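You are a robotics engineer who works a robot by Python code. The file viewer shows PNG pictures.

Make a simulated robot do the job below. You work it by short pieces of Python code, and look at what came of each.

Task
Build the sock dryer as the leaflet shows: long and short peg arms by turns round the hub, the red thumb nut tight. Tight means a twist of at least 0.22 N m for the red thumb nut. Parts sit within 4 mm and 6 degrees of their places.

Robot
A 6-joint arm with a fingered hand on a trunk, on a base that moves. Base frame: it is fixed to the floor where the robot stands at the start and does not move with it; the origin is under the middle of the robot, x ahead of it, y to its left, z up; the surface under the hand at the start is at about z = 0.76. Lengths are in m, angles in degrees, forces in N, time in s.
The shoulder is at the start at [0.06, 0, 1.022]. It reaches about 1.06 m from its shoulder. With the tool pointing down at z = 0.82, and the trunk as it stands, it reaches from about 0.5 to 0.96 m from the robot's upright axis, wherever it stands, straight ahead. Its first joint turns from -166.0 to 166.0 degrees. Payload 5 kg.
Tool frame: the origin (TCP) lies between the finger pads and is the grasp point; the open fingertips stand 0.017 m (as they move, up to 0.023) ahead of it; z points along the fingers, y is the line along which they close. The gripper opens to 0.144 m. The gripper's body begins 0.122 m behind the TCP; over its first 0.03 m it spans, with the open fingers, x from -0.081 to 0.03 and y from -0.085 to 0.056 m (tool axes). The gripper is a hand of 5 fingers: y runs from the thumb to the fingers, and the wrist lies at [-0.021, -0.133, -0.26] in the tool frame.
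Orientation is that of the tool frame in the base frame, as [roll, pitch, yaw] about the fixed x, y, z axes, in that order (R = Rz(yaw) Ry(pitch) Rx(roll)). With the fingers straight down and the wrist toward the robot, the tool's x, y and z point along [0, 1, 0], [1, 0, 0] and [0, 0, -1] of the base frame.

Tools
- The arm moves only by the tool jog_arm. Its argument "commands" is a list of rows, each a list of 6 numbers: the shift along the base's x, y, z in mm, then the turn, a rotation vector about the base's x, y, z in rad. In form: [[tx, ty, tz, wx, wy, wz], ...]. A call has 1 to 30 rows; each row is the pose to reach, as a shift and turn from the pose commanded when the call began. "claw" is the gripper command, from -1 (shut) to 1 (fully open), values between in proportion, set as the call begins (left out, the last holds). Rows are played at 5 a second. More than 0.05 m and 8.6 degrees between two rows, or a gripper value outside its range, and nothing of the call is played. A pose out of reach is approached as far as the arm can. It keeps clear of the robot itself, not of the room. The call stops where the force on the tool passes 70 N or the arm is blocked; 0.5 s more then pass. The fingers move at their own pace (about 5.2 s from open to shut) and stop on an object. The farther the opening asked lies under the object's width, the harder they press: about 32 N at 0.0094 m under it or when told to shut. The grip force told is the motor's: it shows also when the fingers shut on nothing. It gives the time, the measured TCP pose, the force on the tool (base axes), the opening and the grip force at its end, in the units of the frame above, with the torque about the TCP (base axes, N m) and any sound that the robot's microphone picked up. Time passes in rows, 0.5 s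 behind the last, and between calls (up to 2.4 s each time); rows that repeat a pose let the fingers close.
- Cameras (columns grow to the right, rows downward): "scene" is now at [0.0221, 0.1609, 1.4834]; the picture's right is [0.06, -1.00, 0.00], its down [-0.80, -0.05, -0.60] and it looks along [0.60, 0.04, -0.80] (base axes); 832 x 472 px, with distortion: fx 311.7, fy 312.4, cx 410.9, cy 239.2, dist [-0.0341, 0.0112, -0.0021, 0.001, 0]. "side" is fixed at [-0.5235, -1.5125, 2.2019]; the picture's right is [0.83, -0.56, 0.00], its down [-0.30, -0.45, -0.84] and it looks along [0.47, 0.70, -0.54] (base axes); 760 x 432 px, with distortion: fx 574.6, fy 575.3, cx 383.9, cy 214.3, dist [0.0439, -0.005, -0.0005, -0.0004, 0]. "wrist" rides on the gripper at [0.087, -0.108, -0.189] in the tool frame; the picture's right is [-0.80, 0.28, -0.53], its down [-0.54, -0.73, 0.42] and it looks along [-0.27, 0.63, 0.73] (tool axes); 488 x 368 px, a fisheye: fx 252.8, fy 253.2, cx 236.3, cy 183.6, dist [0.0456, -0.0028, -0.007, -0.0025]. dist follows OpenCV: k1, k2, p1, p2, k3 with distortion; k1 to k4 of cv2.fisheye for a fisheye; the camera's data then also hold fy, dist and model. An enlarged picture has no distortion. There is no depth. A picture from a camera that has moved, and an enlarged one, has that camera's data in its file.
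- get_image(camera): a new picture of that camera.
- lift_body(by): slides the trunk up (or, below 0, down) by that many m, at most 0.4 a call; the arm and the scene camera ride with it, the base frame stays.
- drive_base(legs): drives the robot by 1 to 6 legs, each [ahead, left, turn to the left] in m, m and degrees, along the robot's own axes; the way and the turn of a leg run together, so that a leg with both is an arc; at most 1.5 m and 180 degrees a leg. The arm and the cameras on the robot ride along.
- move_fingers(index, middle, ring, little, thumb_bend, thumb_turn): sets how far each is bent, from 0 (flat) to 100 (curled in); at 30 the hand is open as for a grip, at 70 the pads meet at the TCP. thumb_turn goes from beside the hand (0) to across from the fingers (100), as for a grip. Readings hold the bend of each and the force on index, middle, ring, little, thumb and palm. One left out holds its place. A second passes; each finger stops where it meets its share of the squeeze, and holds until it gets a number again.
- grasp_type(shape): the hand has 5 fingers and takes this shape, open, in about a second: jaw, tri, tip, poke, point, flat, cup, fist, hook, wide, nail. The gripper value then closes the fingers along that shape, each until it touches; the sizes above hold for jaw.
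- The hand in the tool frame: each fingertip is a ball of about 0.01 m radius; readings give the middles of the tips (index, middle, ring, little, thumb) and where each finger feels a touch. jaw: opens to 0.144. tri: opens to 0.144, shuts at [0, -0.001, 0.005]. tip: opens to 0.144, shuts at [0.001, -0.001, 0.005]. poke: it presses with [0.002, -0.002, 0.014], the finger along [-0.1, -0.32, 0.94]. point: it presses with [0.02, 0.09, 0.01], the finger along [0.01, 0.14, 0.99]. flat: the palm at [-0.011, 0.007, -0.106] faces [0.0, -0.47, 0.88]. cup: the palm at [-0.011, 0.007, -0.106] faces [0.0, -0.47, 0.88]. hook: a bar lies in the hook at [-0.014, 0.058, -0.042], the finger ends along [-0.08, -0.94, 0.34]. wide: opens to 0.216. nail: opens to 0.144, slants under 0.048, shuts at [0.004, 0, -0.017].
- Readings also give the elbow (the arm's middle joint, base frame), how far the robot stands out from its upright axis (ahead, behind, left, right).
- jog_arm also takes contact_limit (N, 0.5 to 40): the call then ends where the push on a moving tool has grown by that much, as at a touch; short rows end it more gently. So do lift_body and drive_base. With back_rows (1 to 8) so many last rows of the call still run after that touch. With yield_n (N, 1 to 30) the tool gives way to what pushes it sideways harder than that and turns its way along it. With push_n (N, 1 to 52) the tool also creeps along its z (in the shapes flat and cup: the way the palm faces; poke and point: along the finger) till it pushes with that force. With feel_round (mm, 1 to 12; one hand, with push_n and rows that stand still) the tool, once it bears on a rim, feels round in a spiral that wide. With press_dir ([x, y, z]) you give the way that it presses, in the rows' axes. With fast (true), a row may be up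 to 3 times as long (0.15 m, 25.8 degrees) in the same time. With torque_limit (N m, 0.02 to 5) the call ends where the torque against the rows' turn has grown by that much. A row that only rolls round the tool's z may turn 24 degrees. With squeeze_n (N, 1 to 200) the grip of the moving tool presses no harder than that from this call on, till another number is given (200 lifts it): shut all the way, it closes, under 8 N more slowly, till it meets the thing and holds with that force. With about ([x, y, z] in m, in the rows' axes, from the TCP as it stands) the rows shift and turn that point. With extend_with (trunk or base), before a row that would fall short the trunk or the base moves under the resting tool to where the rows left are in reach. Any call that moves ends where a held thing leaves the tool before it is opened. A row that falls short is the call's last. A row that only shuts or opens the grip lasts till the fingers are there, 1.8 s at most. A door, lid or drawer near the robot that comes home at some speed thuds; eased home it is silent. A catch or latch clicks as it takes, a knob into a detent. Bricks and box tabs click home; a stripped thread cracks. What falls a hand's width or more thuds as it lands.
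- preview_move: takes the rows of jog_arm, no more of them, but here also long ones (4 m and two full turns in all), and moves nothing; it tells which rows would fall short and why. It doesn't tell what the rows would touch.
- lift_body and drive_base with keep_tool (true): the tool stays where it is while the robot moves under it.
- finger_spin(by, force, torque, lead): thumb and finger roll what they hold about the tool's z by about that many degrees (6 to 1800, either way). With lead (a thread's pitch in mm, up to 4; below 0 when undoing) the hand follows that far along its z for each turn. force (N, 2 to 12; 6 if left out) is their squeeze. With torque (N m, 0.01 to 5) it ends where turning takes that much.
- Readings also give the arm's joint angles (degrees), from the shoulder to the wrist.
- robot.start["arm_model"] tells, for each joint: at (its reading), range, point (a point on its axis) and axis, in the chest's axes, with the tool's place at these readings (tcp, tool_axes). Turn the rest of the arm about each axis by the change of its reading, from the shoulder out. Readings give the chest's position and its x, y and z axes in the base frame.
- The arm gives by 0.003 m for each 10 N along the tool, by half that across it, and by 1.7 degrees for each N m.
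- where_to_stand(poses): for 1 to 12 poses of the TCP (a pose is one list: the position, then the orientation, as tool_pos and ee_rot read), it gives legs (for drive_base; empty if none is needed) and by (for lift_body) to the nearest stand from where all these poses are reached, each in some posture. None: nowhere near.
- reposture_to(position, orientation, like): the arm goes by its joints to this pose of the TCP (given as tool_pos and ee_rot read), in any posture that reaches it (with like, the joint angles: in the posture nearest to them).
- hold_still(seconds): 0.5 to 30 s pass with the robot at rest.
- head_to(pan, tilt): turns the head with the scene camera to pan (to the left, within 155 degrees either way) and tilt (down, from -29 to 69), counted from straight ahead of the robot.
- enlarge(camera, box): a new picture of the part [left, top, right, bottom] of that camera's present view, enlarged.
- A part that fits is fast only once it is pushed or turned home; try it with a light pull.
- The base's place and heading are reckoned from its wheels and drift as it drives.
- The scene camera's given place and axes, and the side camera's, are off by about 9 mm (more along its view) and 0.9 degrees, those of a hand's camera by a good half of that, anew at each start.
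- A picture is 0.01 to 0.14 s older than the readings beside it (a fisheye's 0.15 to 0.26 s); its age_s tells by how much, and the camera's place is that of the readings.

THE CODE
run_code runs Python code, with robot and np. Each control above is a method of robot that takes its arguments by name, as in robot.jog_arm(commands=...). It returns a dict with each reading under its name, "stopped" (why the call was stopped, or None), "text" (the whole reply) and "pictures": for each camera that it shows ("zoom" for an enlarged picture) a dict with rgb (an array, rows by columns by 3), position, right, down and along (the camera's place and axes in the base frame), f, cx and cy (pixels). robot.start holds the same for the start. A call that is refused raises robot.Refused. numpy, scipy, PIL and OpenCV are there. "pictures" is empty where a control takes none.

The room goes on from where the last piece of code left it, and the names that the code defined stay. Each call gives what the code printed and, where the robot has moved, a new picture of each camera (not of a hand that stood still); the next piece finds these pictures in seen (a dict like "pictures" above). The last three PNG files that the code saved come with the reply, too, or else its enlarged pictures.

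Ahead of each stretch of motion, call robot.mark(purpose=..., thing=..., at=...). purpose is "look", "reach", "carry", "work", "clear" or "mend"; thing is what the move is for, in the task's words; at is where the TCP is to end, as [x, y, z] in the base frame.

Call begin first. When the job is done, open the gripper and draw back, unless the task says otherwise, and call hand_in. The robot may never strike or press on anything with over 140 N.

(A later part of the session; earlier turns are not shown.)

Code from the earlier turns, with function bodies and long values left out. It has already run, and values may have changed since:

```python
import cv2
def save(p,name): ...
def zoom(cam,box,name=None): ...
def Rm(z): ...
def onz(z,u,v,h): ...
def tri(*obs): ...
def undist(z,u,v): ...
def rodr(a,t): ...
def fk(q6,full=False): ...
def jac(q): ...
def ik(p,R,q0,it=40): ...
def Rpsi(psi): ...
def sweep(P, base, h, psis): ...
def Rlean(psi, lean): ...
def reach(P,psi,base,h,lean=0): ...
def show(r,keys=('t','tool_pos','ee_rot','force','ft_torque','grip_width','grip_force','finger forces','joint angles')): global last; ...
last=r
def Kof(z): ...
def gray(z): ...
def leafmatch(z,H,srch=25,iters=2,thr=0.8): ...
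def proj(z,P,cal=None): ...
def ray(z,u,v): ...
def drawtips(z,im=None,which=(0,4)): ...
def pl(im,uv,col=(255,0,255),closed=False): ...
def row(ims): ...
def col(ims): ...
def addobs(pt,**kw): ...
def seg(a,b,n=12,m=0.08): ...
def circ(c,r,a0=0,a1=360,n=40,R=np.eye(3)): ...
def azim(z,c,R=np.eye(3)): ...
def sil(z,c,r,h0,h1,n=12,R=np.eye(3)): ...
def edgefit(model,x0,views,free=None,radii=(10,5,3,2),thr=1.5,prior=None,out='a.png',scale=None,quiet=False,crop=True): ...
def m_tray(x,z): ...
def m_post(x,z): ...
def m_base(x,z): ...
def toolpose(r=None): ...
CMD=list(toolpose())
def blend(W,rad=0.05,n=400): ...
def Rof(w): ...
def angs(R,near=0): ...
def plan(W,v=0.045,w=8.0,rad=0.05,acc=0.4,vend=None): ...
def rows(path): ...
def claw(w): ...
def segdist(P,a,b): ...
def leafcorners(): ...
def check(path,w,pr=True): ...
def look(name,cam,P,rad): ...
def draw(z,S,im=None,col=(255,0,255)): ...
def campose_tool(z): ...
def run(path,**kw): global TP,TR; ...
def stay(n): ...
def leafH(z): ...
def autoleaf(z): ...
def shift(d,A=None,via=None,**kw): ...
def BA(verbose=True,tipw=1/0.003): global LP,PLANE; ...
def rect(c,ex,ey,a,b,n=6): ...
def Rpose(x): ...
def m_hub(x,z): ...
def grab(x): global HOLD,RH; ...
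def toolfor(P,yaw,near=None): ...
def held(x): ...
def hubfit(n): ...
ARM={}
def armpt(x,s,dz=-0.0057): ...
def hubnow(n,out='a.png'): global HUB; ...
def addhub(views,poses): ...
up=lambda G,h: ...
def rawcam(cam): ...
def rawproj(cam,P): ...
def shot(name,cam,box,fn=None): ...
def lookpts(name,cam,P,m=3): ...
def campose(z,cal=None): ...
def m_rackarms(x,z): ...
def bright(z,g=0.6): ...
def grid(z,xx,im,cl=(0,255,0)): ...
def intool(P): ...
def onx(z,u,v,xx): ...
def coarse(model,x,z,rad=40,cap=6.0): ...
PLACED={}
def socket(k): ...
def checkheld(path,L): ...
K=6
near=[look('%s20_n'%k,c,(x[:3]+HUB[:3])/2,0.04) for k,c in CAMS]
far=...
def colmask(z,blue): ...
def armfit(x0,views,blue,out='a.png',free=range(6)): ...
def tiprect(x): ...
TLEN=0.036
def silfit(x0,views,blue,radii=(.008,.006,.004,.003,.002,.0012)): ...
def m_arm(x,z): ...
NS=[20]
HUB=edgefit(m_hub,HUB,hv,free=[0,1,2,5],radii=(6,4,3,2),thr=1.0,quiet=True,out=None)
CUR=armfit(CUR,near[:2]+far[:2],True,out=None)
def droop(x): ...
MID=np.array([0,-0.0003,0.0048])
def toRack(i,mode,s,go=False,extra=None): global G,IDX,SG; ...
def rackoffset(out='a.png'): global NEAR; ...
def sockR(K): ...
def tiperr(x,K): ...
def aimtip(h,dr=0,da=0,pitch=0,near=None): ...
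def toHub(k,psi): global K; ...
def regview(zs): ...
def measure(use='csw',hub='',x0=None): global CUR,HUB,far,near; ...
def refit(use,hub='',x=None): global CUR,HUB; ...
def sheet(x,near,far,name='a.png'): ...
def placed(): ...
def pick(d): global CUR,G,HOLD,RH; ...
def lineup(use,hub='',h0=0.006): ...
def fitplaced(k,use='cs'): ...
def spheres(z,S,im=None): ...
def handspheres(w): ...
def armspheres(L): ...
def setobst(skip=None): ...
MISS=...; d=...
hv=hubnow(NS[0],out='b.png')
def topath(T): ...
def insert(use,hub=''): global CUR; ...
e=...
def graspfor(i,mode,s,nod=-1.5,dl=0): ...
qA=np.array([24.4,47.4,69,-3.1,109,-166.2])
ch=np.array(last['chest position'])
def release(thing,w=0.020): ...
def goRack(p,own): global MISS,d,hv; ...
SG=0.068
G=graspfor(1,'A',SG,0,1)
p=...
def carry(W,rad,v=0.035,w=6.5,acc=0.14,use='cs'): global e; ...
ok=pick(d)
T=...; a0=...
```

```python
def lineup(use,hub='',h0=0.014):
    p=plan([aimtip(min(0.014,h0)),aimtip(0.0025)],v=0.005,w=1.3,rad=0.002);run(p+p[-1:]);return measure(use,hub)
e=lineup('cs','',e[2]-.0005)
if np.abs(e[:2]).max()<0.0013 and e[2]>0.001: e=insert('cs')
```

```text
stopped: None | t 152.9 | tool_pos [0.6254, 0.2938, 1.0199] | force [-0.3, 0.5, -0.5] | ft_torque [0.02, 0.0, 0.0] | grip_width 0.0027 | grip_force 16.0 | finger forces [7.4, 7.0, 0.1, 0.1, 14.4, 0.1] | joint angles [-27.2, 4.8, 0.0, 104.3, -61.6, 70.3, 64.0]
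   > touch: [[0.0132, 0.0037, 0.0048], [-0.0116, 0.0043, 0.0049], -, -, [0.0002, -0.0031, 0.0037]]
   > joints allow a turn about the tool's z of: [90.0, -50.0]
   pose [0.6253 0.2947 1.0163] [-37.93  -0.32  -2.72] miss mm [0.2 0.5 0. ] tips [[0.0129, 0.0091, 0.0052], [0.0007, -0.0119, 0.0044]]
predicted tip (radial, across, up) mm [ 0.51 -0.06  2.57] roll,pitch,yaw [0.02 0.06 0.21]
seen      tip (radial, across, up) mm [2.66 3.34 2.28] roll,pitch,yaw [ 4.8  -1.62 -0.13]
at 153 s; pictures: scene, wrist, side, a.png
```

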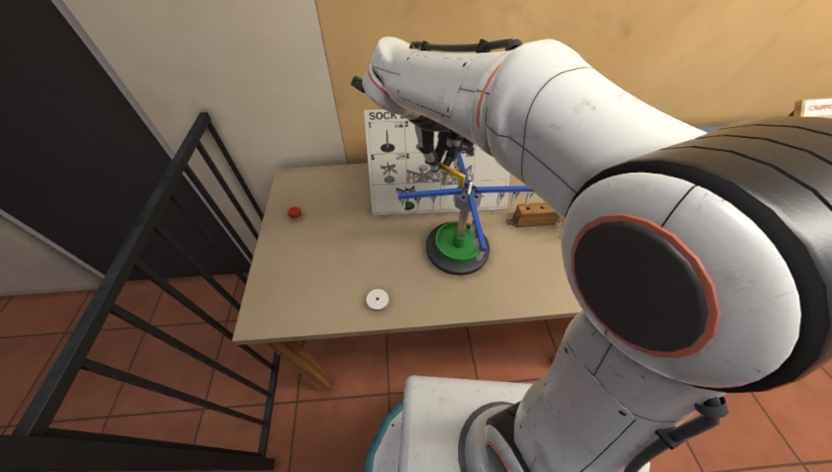

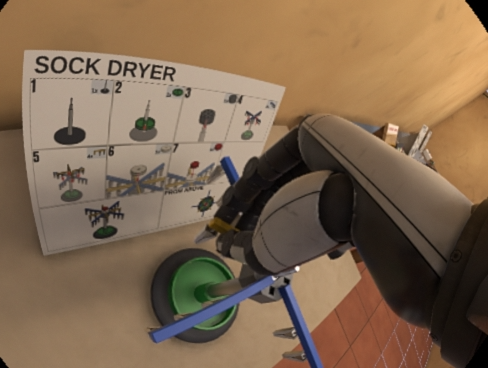

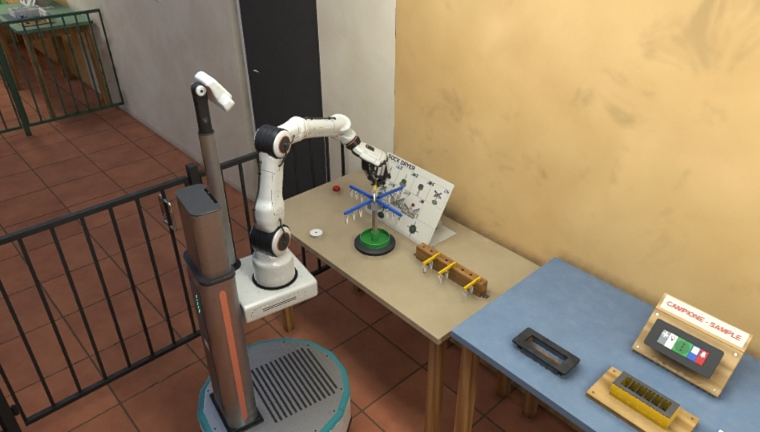

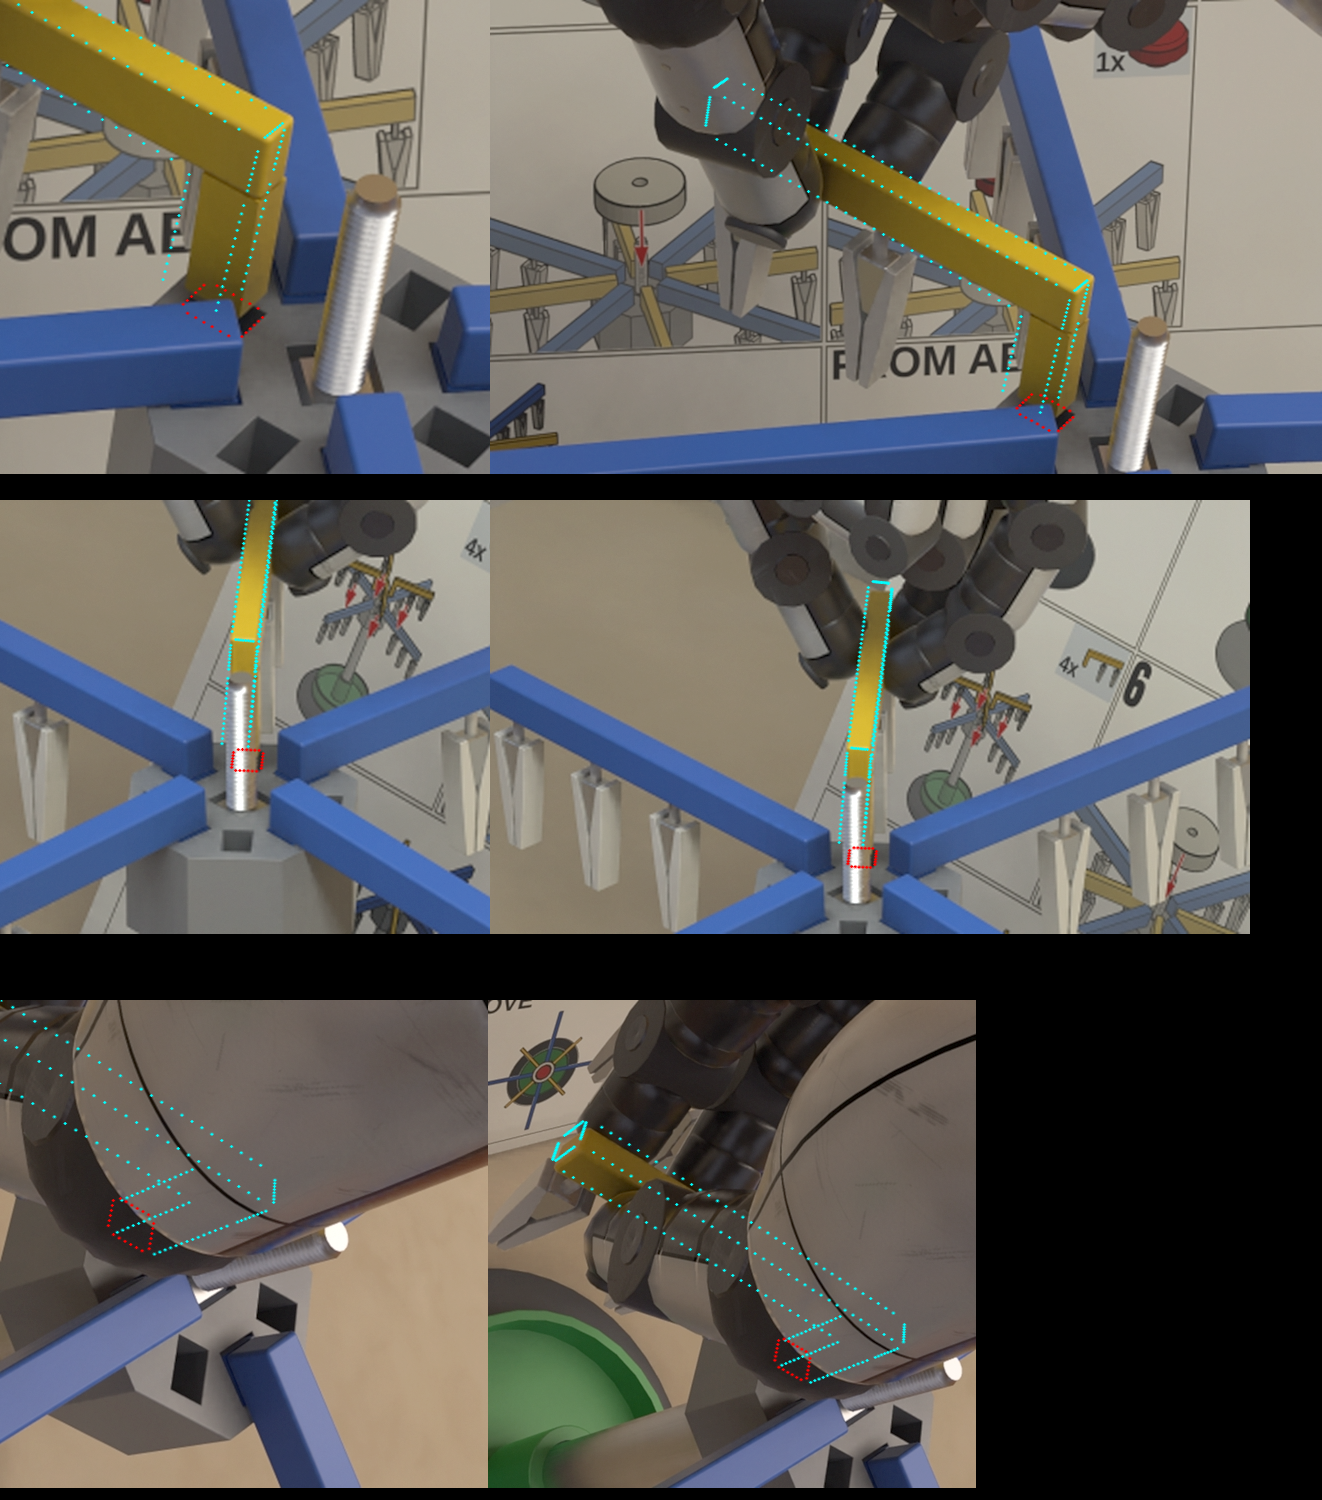

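```python
def colmask(z,blue):
    I=cv2.GaussianBlur(z['rgb'].astype(np.float32),(0,0),1.0);R_,G_,B_=I[...,0],I[...,1],I[...,2]
    return ((B_-R_)/(B_+R_+10)>0.14) if blue else (((G_-B_)/(G_+B_+10)>0.33)&(R_>G_)&(G_>0.70*R_))
S,th=socket(K);x=CUR.copy();x[:3]=S+sockR(K)@[0.0005,0,0.0026+TLEN];x[3:5]=HUB[3:5];x[5]=th
e=refit('cs','',x)
save(row([np.dstack([colmask(z,False)*255]*3).astype(np.uint8) for z in (near[0],far[1])]),'b.png')
```

```text
predicted tip (radial, across, up) mm [0.5 0.  2.6] roll,pitch,yaw [ 0. -0. -0.]
seen      tip (radial, across, up) mm [0.06 0.13 2.85] roll,pitch,yaw [-0.59  0.2  -0.38]
at 153 s; pictures: a.png, b.png
```

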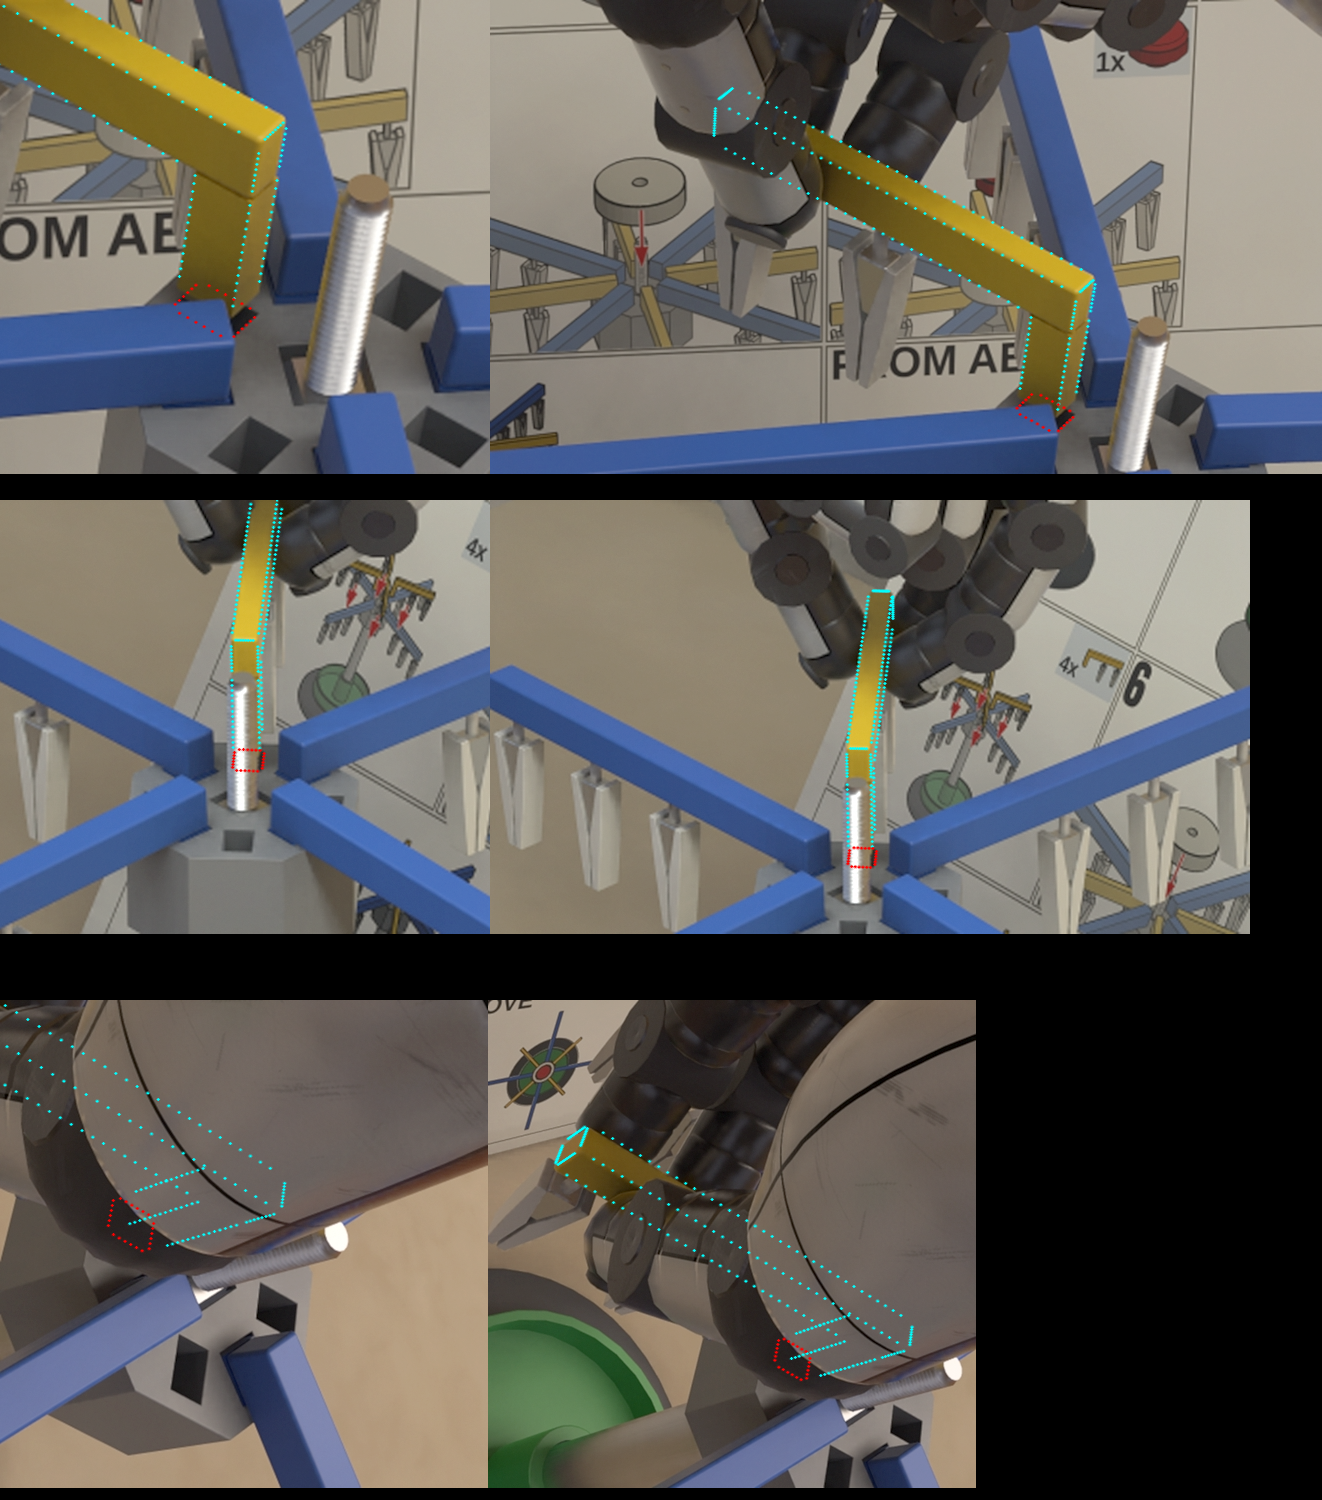

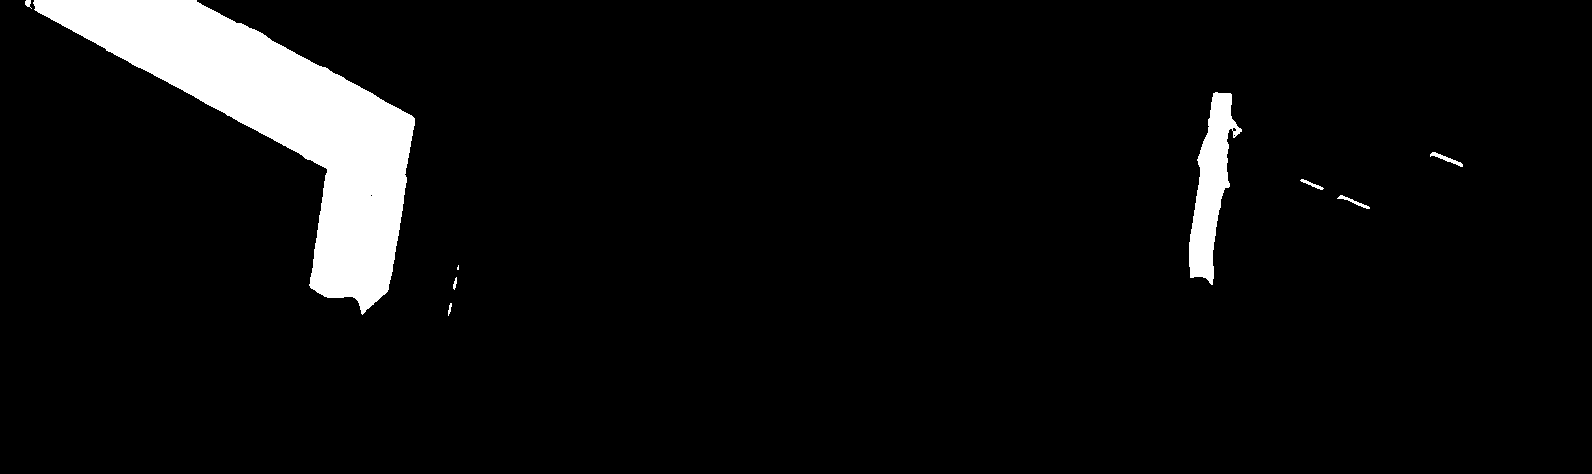

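```python
e=insert('cs')
```

```text
stopped: None | t 155.1 | tool_pos [0.6251, 0.293, 0.9918] | force [0.2, 0.5, 0.1] | ft_torque [-0.01, 0.01, 0.01] | grip_width 0.0027 | grip_force 16.0 | finger forces [7.4, 7.2, 0.0, 0.0, 14.5, 0.0] | joint angles [-27.0, 5.9, 0.0, 106.9, -61.5, 66.5, 67.9]
   > touch: [[0.0124, 0.0031, 0.005], [-0.0125, 0.0029, 0.0055], -, -, [0.0001, -0.0036, 0.0042]]
   > joints allow a turn about the tool's z of: [100.0, -40.0]
   pose [0.6247 0.2943 0.9882] [-37.86   0.06  -2.36] miss mm [-0.6 -0.3 -1. ] tips [[0.0129, 0.0091, 0.0052], [0.0007, -0.0119, 0.0044]]
predicted tip (radial, across, up) mm [ -0.48   0.48 -25.72] roll,pitch,yaw [-0.24 -0.19 -0.31]
seen      tip (radial, across, up) mm [ -0.84   4.77 -22.7 ] roll,pitch,yaw [ 7.2   1.72 -0.49]
at 155 s; pictures: scene, wrist, side, a.png
```

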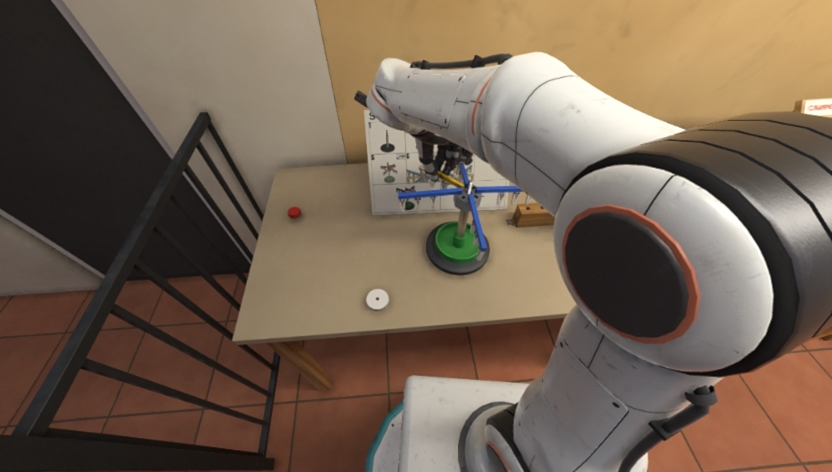

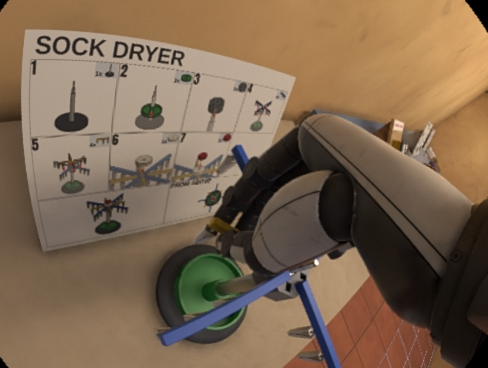

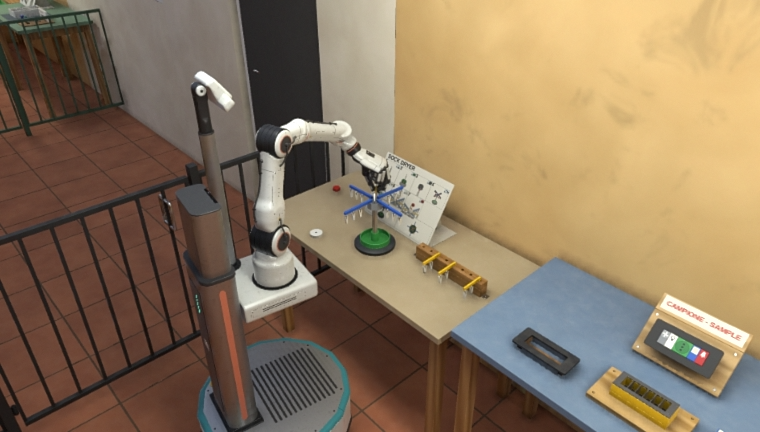

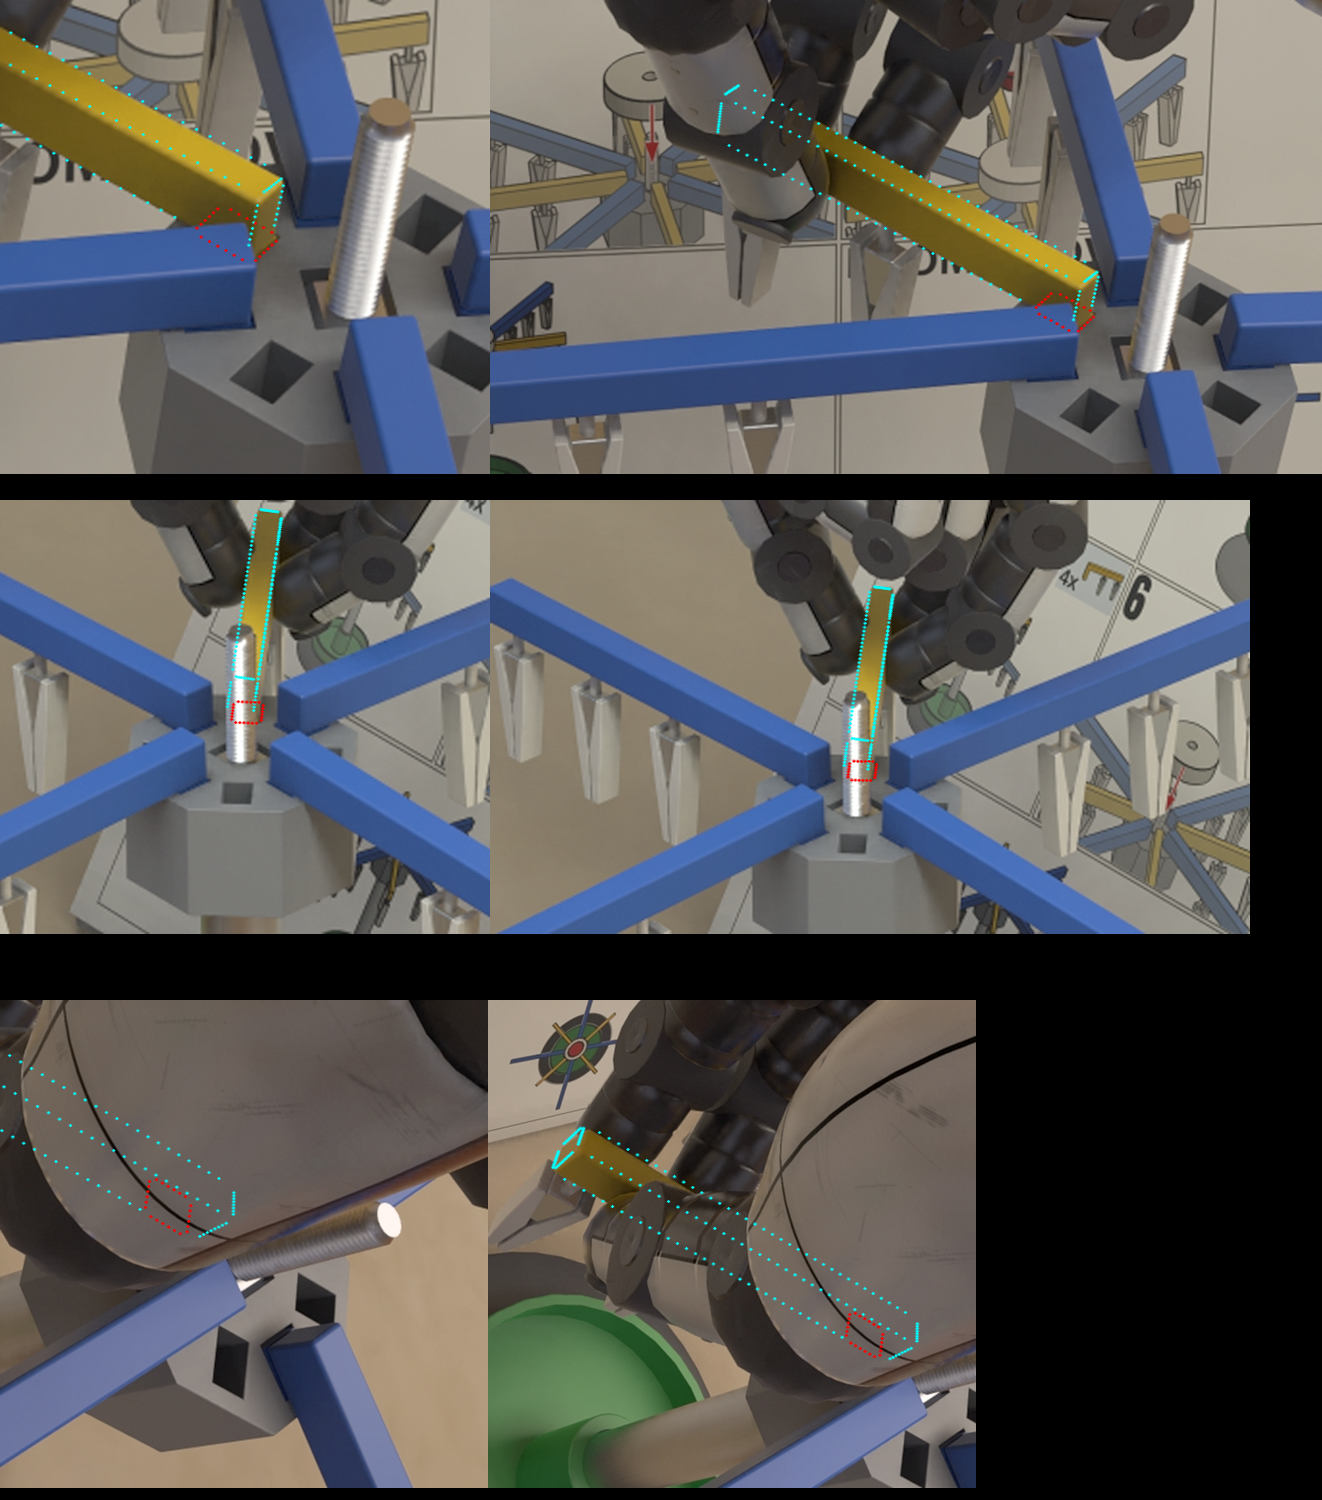

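```python
placed();r=release('short peg arm',0.017)
for k in (6,4):
    PLACED[k],vs=fitplaced(k,'s') if False else (droop(np.r_[socket(k)[0]+[0,0,.0125],0,0,socket(k)[1],PLACED[k][6:]]),None)
setobst();qB=np.array([16.4,21.7,110.2,-65.8,48.4,91.9])
for s_ in (0.05,0.06):
    for nod in (-1.5,-3):
        g=graspfor(2,'B',s_,nod);b,Q=check([(g[:3]+[0,0,.2],Rpsi(a)) for a in np.linspace(-38,-81,6)]+[(g[:3]+[0,0,h],Rof(g[3:])) for h in (.15,.1,.06,.03,0)],0.017,pr=False);print(s_,nod,{k:(round(v[0]*1000),v[1],v[2]) for k,v in b.items() if v[0]<0.04},Q[-1].round(1))
H=handspheres(0.017);print(H[-5:]);SS=np.c_[CMD[0]+H[-5:,:3]@CMD[1].T,H[-5:,3]]
s=look('sk','side',CMD[0]+CMD[1]@[0,-.06,-.15],0.13);save(spheres(s,np.vstack([SS,np.c_[CMD[0]+H[6:12,:3]@CMD[1].T,H[6:12,3]]])),'a.png')
```

```text
stopped: None | t 156.6 | tool_pos [0.625, 0.293, 0.9919] | force [0.1, 0.1, 0.3] | ft_torque [-0.01, 0.01, 0.0] | grip_width 0.0169 | grip_force 0.2 | finger forces [0.0, 0.0, 0.2, 0.1, 0.1, 0.0] | joint angles [-27.0, 5.8, 0.0, 106.9, -61.5, 66.5, 67.9]
   > mean force: [0.18, 0.17, 0.03]
   > joints allow a turn about the tool's z of: [100.0, -40.0]
   pose [0.6246 0.2942 0.9883] [-37.88   0.08  -2.35] miss mm [-0.  -0.1  0.1] tips [[0.0117, 0.0184, 0.0067], [-0.0001, -0.0197, 0.0045]]
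0.05 -1.5 {'r2': (3, 10, 0), 'r4': (24, 10, 32), 'p6': (11, 10, 87), 'p6_2': (24, 10, 87)} [  9.4  25.6 105.3 -67.2  54.7  94.3   0.    0.1]
0.05 -3 {'r2': (3, 10, 0), 'r4': (26, 10, 32), 'p6': (5, 10, 87), 'p6_2': (19, 10, 87)} [  8.7  25.7 105.8 -69.6  55.4  96.5   0.    0.1]
0.06 -1.5 {'r2': (3, 10, 0), 'r4': (24, 10, 32), 'p6': (11, 10, 87), 'p6_2': (24, 10, 87)} [  9.8  24.4 107.2 -67.6  53.9  95.1   0.    0.1]
0.06 -3 {'r2': (3, 10, 0), 'r4': (26, 10, 32), 'p6': (5, 10, 87), 'p6_2': (19, 10, 87)} [  9.   24.5 107.7 -70.   54.6  97.3   0.    0.1]
[[-0.021  -0.075  -0.185   0.048 ]
 [-0.021  -0.0943 -0.21    0.052 ]
 [-0.021  -0.1137 -0.235   0.056 ]
 [-0.021  -0.133  -0.26    0.06  ]
 [ 0.087  -0.112  -0.195   0.025 ]]
at 157 s; pictures: scene, wrist, side, a.png
```

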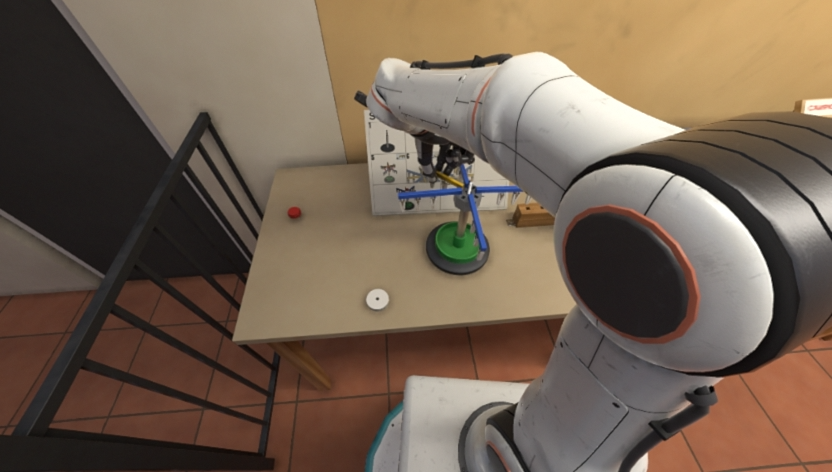

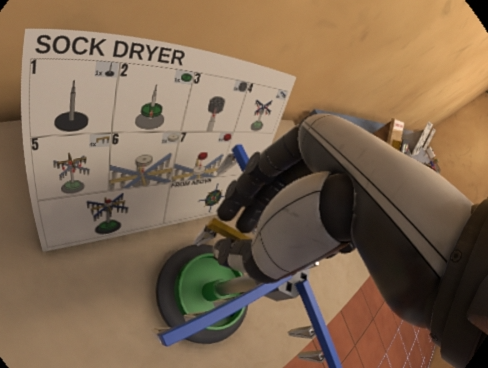

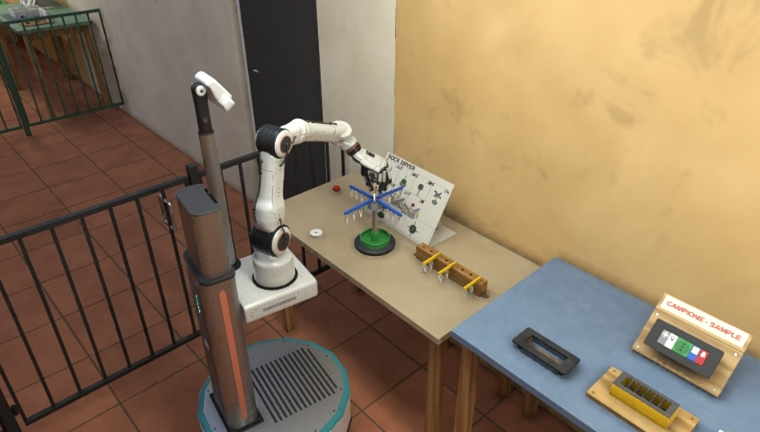

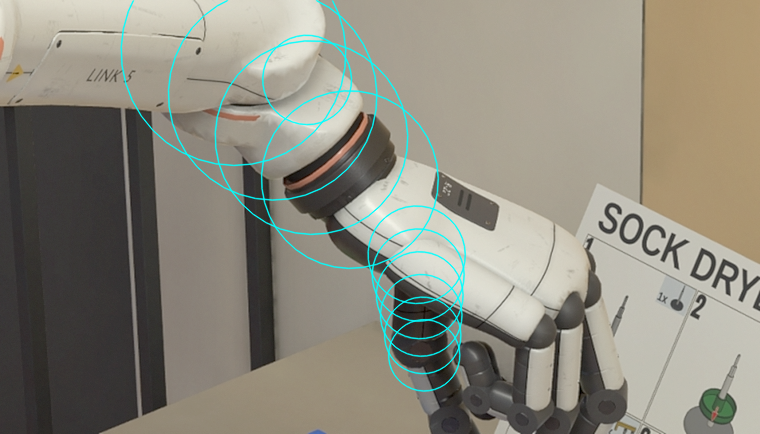

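```python
IDX=2;SG=0.058;G=graspfor(2,'B',SG,0);a0=angs(CMD[1]);setobst()
p=plan([[*(CMD[0]+[0,0,0.065]),*a0],[0.655,-0.08,1.05,-75,1,0],[G[0]+0.003,G[1]-0.005,G[2]+0.06,*G[3:]],up(G,0.022)],v=0.04,w=7,rad=[0.025,0.08,0.03],acc=0.16)
goRack(p,'p1')
```

```text
rows 20 clear {'post': (38, 0, 56), 'table': (77, 19, 27), 'hub': (36, 0, 27), 'r2': (14, 19, 0), 'r4': (36, 19, 30), 'p6': (32, 19, 86), 'p6_0': (70, 7, 0), 'p6_1': (67, 19, 87), 'p6_2': (44, 19, 86), 'p4': (69, 0, 56), 'p0': (11, 0, 30), 'p0_0': (21, 0, 30), 'p0_1': (36, 0, 30), 'p0_2': (63, 0, 30), 'p2': (32, 0, 1), 'p2_0': (36, 0, 0), 'p2_1': (50, 0, 1), 'p2_2': (74, 0, 1), 'p1': (4, 0, 27), 'p1_0': (12, 0, 27), 'p1_1': (13, 0, 12)} q end [ 10.  23. 106. -64.  55.  89.] max dq [4.3 2.7 3.2 1.2 3.7 6.6] err 0.0 min sv 0.1
56.4 every row is in reach
stopped: None | t 161.5 | tool_pos [0.6436, -0.0725, 0.8556] | force [-0.6, 0.1, -0.6] | ft_torque [-0.03, 0.0, -0.02] | grip_width 0.0169 | grip_force 0.2 | finger forces [0.0, 0.0, 0.1, 0.0, 0.0, 0.0] | joint angles [10.9, 22.2, 0.0, 105.1, -62.7, 55.7, 87.5]
   > joints allow a turn about the tool's z of: [160.0, -40.0]
   pose [ 0.6428 -0.0716  0.8529] [-80.72   1.98   0.48] miss mm [ 0.2 -2.2  1.6] tips [[0.0117, 0.0184, 0.0067], [-0.0001, -0.0197, 0.0045]]
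rack seen off by mm [ 1.2 -0.8 -0.8]
hub [0.574  0.2237 0.9801] [-0.05 -0.02  8.79]
at 161 s; pictures: scene, wrist, side, a.png, b.png
```

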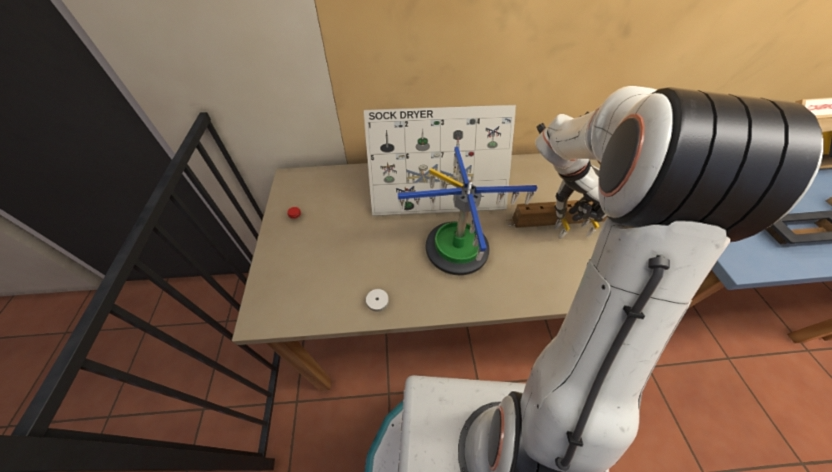

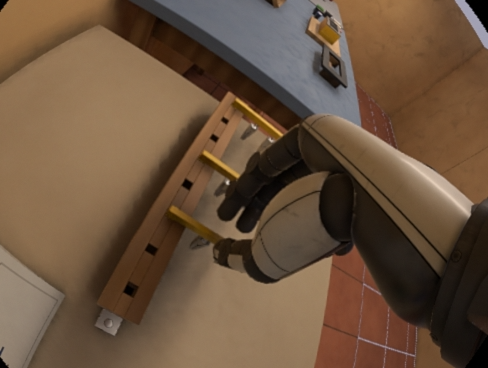

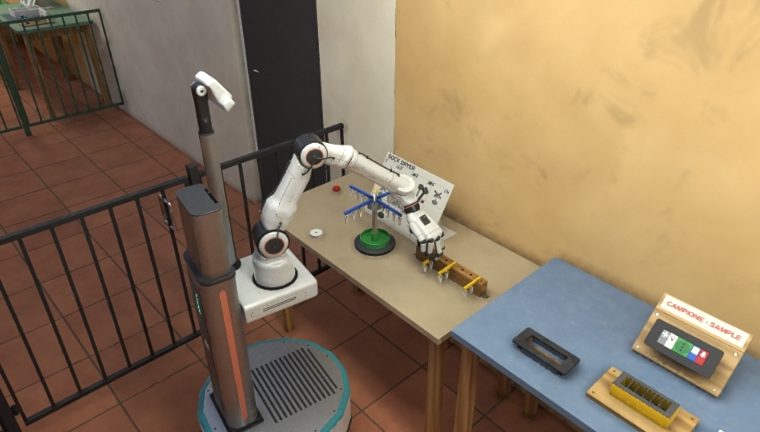

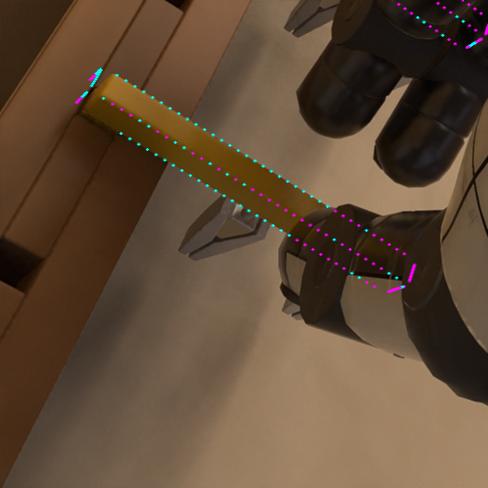

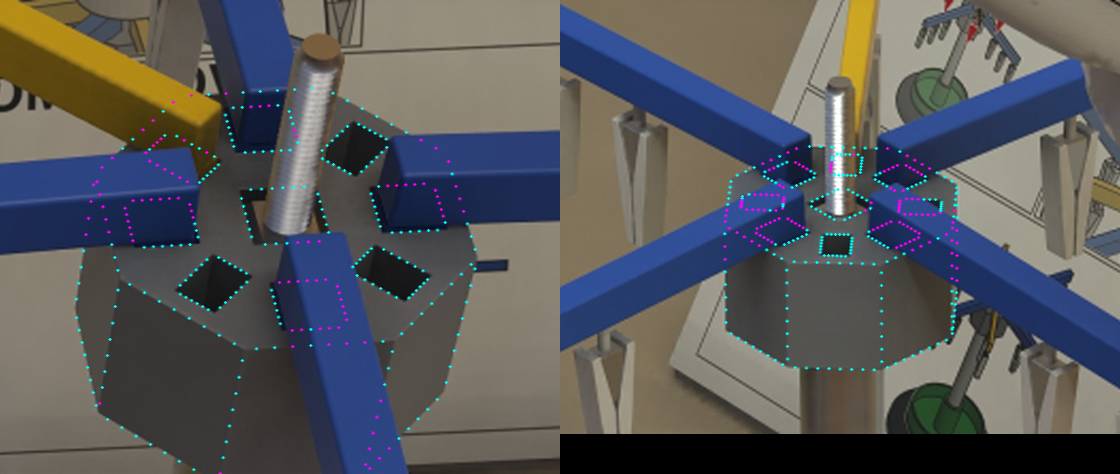

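```python
CMD[0]=CMD[0]-MISS*[0.4,0.1,0.4]
ok=pick(d*0.3);print(ok)
if ok:
    T,a0,out=toHub(3,-126);T=aimtip(0.017,near=-126)
    W=[[*(CMD[0]+[0,0,0.07]),*a0],[0.62,-0.06,1.085,-84,0,-1],[0.50,0.245,1.085,-118,*T[4:]],up(T,0.03)+0.012*out,T]
    carry(W,[0.02,0.07,0.03,0.02],w=6,use='sw')
```

```text
stopped: None | t 163.3 | tool_pos [0.6414, -0.0703, 0.8319] | force [-1.0, 0.0, 0.0] | ft_torque [0.05, -0.01, -0.03] | grip_width 0.0169 | grip_force 0.0 | finger forces [0.0, 0.0, 0.0, 0.0, 0.0, 0.0] | joint angles [10.4, 24.0, 0.0, 106.7, -65.1, 53.3, 92.8]
   > joints allow a turn about the tool's z of: [160.0, -40.0]
   pose [ 0.644  -0.0671  0.8284] [-80.71   2.5   -0.11] miss mm [ 1.2  2.5 -0.9] tips [[0.0117, 0.0184, 0.0067], [-0.0001, -0.0197, 0.0045]]
stopped: None | t 164.8 | tool_pos [0.6416, -0.0705, 0.8319] | force [0.5, 0.1, -0.7] | ft_torque [-0.02, -0.02, -0.01] | grip_width 0.0035 | grip_force 16.1 | finger forces [7.9, 6.4, 0.1, 0.1, 13.9, 0.0] | joint angles [10.4, 24.0, 0.0, 106.7, -65.2, 53.3, 92.8]
   > mean force: [0.01, -0.31, 0.32]
   > touch: [[0.0132, 0.0034, 0.0047], [-0.0129, 0.0036, 0.0059], -, -, [0.0006, -0.0036, 0.0045]]
   > joints allow a turn about the tool's z of: [160.0, -40.0]
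   pose [ 0.6442 -0.0673  0.8284] [-80.72   2.52  -0.12] miss mm [ 0.2 -0.1  0. ] tips [[0.0122, 0.0109, 0.0063], [0.0001, -0.012, 0.0048]]
[[0.0122, 0.0109, 0.0063], [-0.0133, 0.011, 0.0054], [0.0001, -0.012, 0.0048]]
bar in tool [-0.0019  0.0016  0.0038]
True
rows 24 clear {'post': (54, 23, 12), 'table': (61, 0, 27), 'hub': (43, 23, 12), 'r4': (31, 0, 32), 'p6': (19, 0, 87), 'p6_0': (77, 0, 88), 'p6_1': (55, 0, 87), 'p6_2': (32, 0, 86), 'p4': (39, 23, 12), 'p4_0': (56, 23, 12), 'p4_1': (65, 23, 30), 'p0': (76, 23, 12), 'p2': (43, 23, 0), 'p2_0': (56, 23, 0), 'p2_1': (71, 23, 0), 'p1': (67, 23, 12)} q end [-26.  18.  86. -75. 144.  95.] max dq [3.8 2.3 2.9 3.3 7.2 4.5] err 0.0 min sv 0.057
held clear {'stud': (9, 23), 'hub': (15, 23), 'p6': (27, 23), 'p4': (8, 23), 'p4_0': (47, 23), 'p0': (26, 23), 'p2': (7, 23), 'p2_0': (45, 23), 'p1': (19, 23)}
every row is in reach
stopped: None | t 170.7 | tool_pos [0.5109, 0.2668, 1.0352] | force [1.0, -0.1, 0.5] | ft_torque [0.02, -0.01, -0.01] | grip_width 0.0035 | grip_force 15.4 | finger forces [7.6, 6.8, 0.1, 0.0, 14.3, 0.0] | joint angles [-26.0, 17.7, 0.0, 85.4, -76.1, 145.2, 93.1]
   > touch: [[0.0109, 0.0032, 0.0044], [-0.0125, 0.0031, 0.0055], -, -, [-0.0007, -0.0038, 0.0039]]
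   > joints allow a turn about the tool's z of: [80.0, -250.0]
   pose [0.5114 0.2683 1.0339] [-126.37   -0.03   -1.78] miss mm [-0.8 -0.8  2.7] tips [[0.0111, 0.0109, 0.0051], [0.0001, -0.012, 0.0048]]
wrist offset [ 0.2  2.8 -1.1]
predicted tip (radial, across, up) mm [ 0.3   1.08 19.45] roll,pitch,yaw [-0.06 -0.29  0.04]
seen      tip (radial, across, up) mm [ 1.2   4.09 20.89] roll,pitch,yaw [-3.   -1.45 -0.57]
at 171 s; pictures: scene, wrist, side, a.png
```

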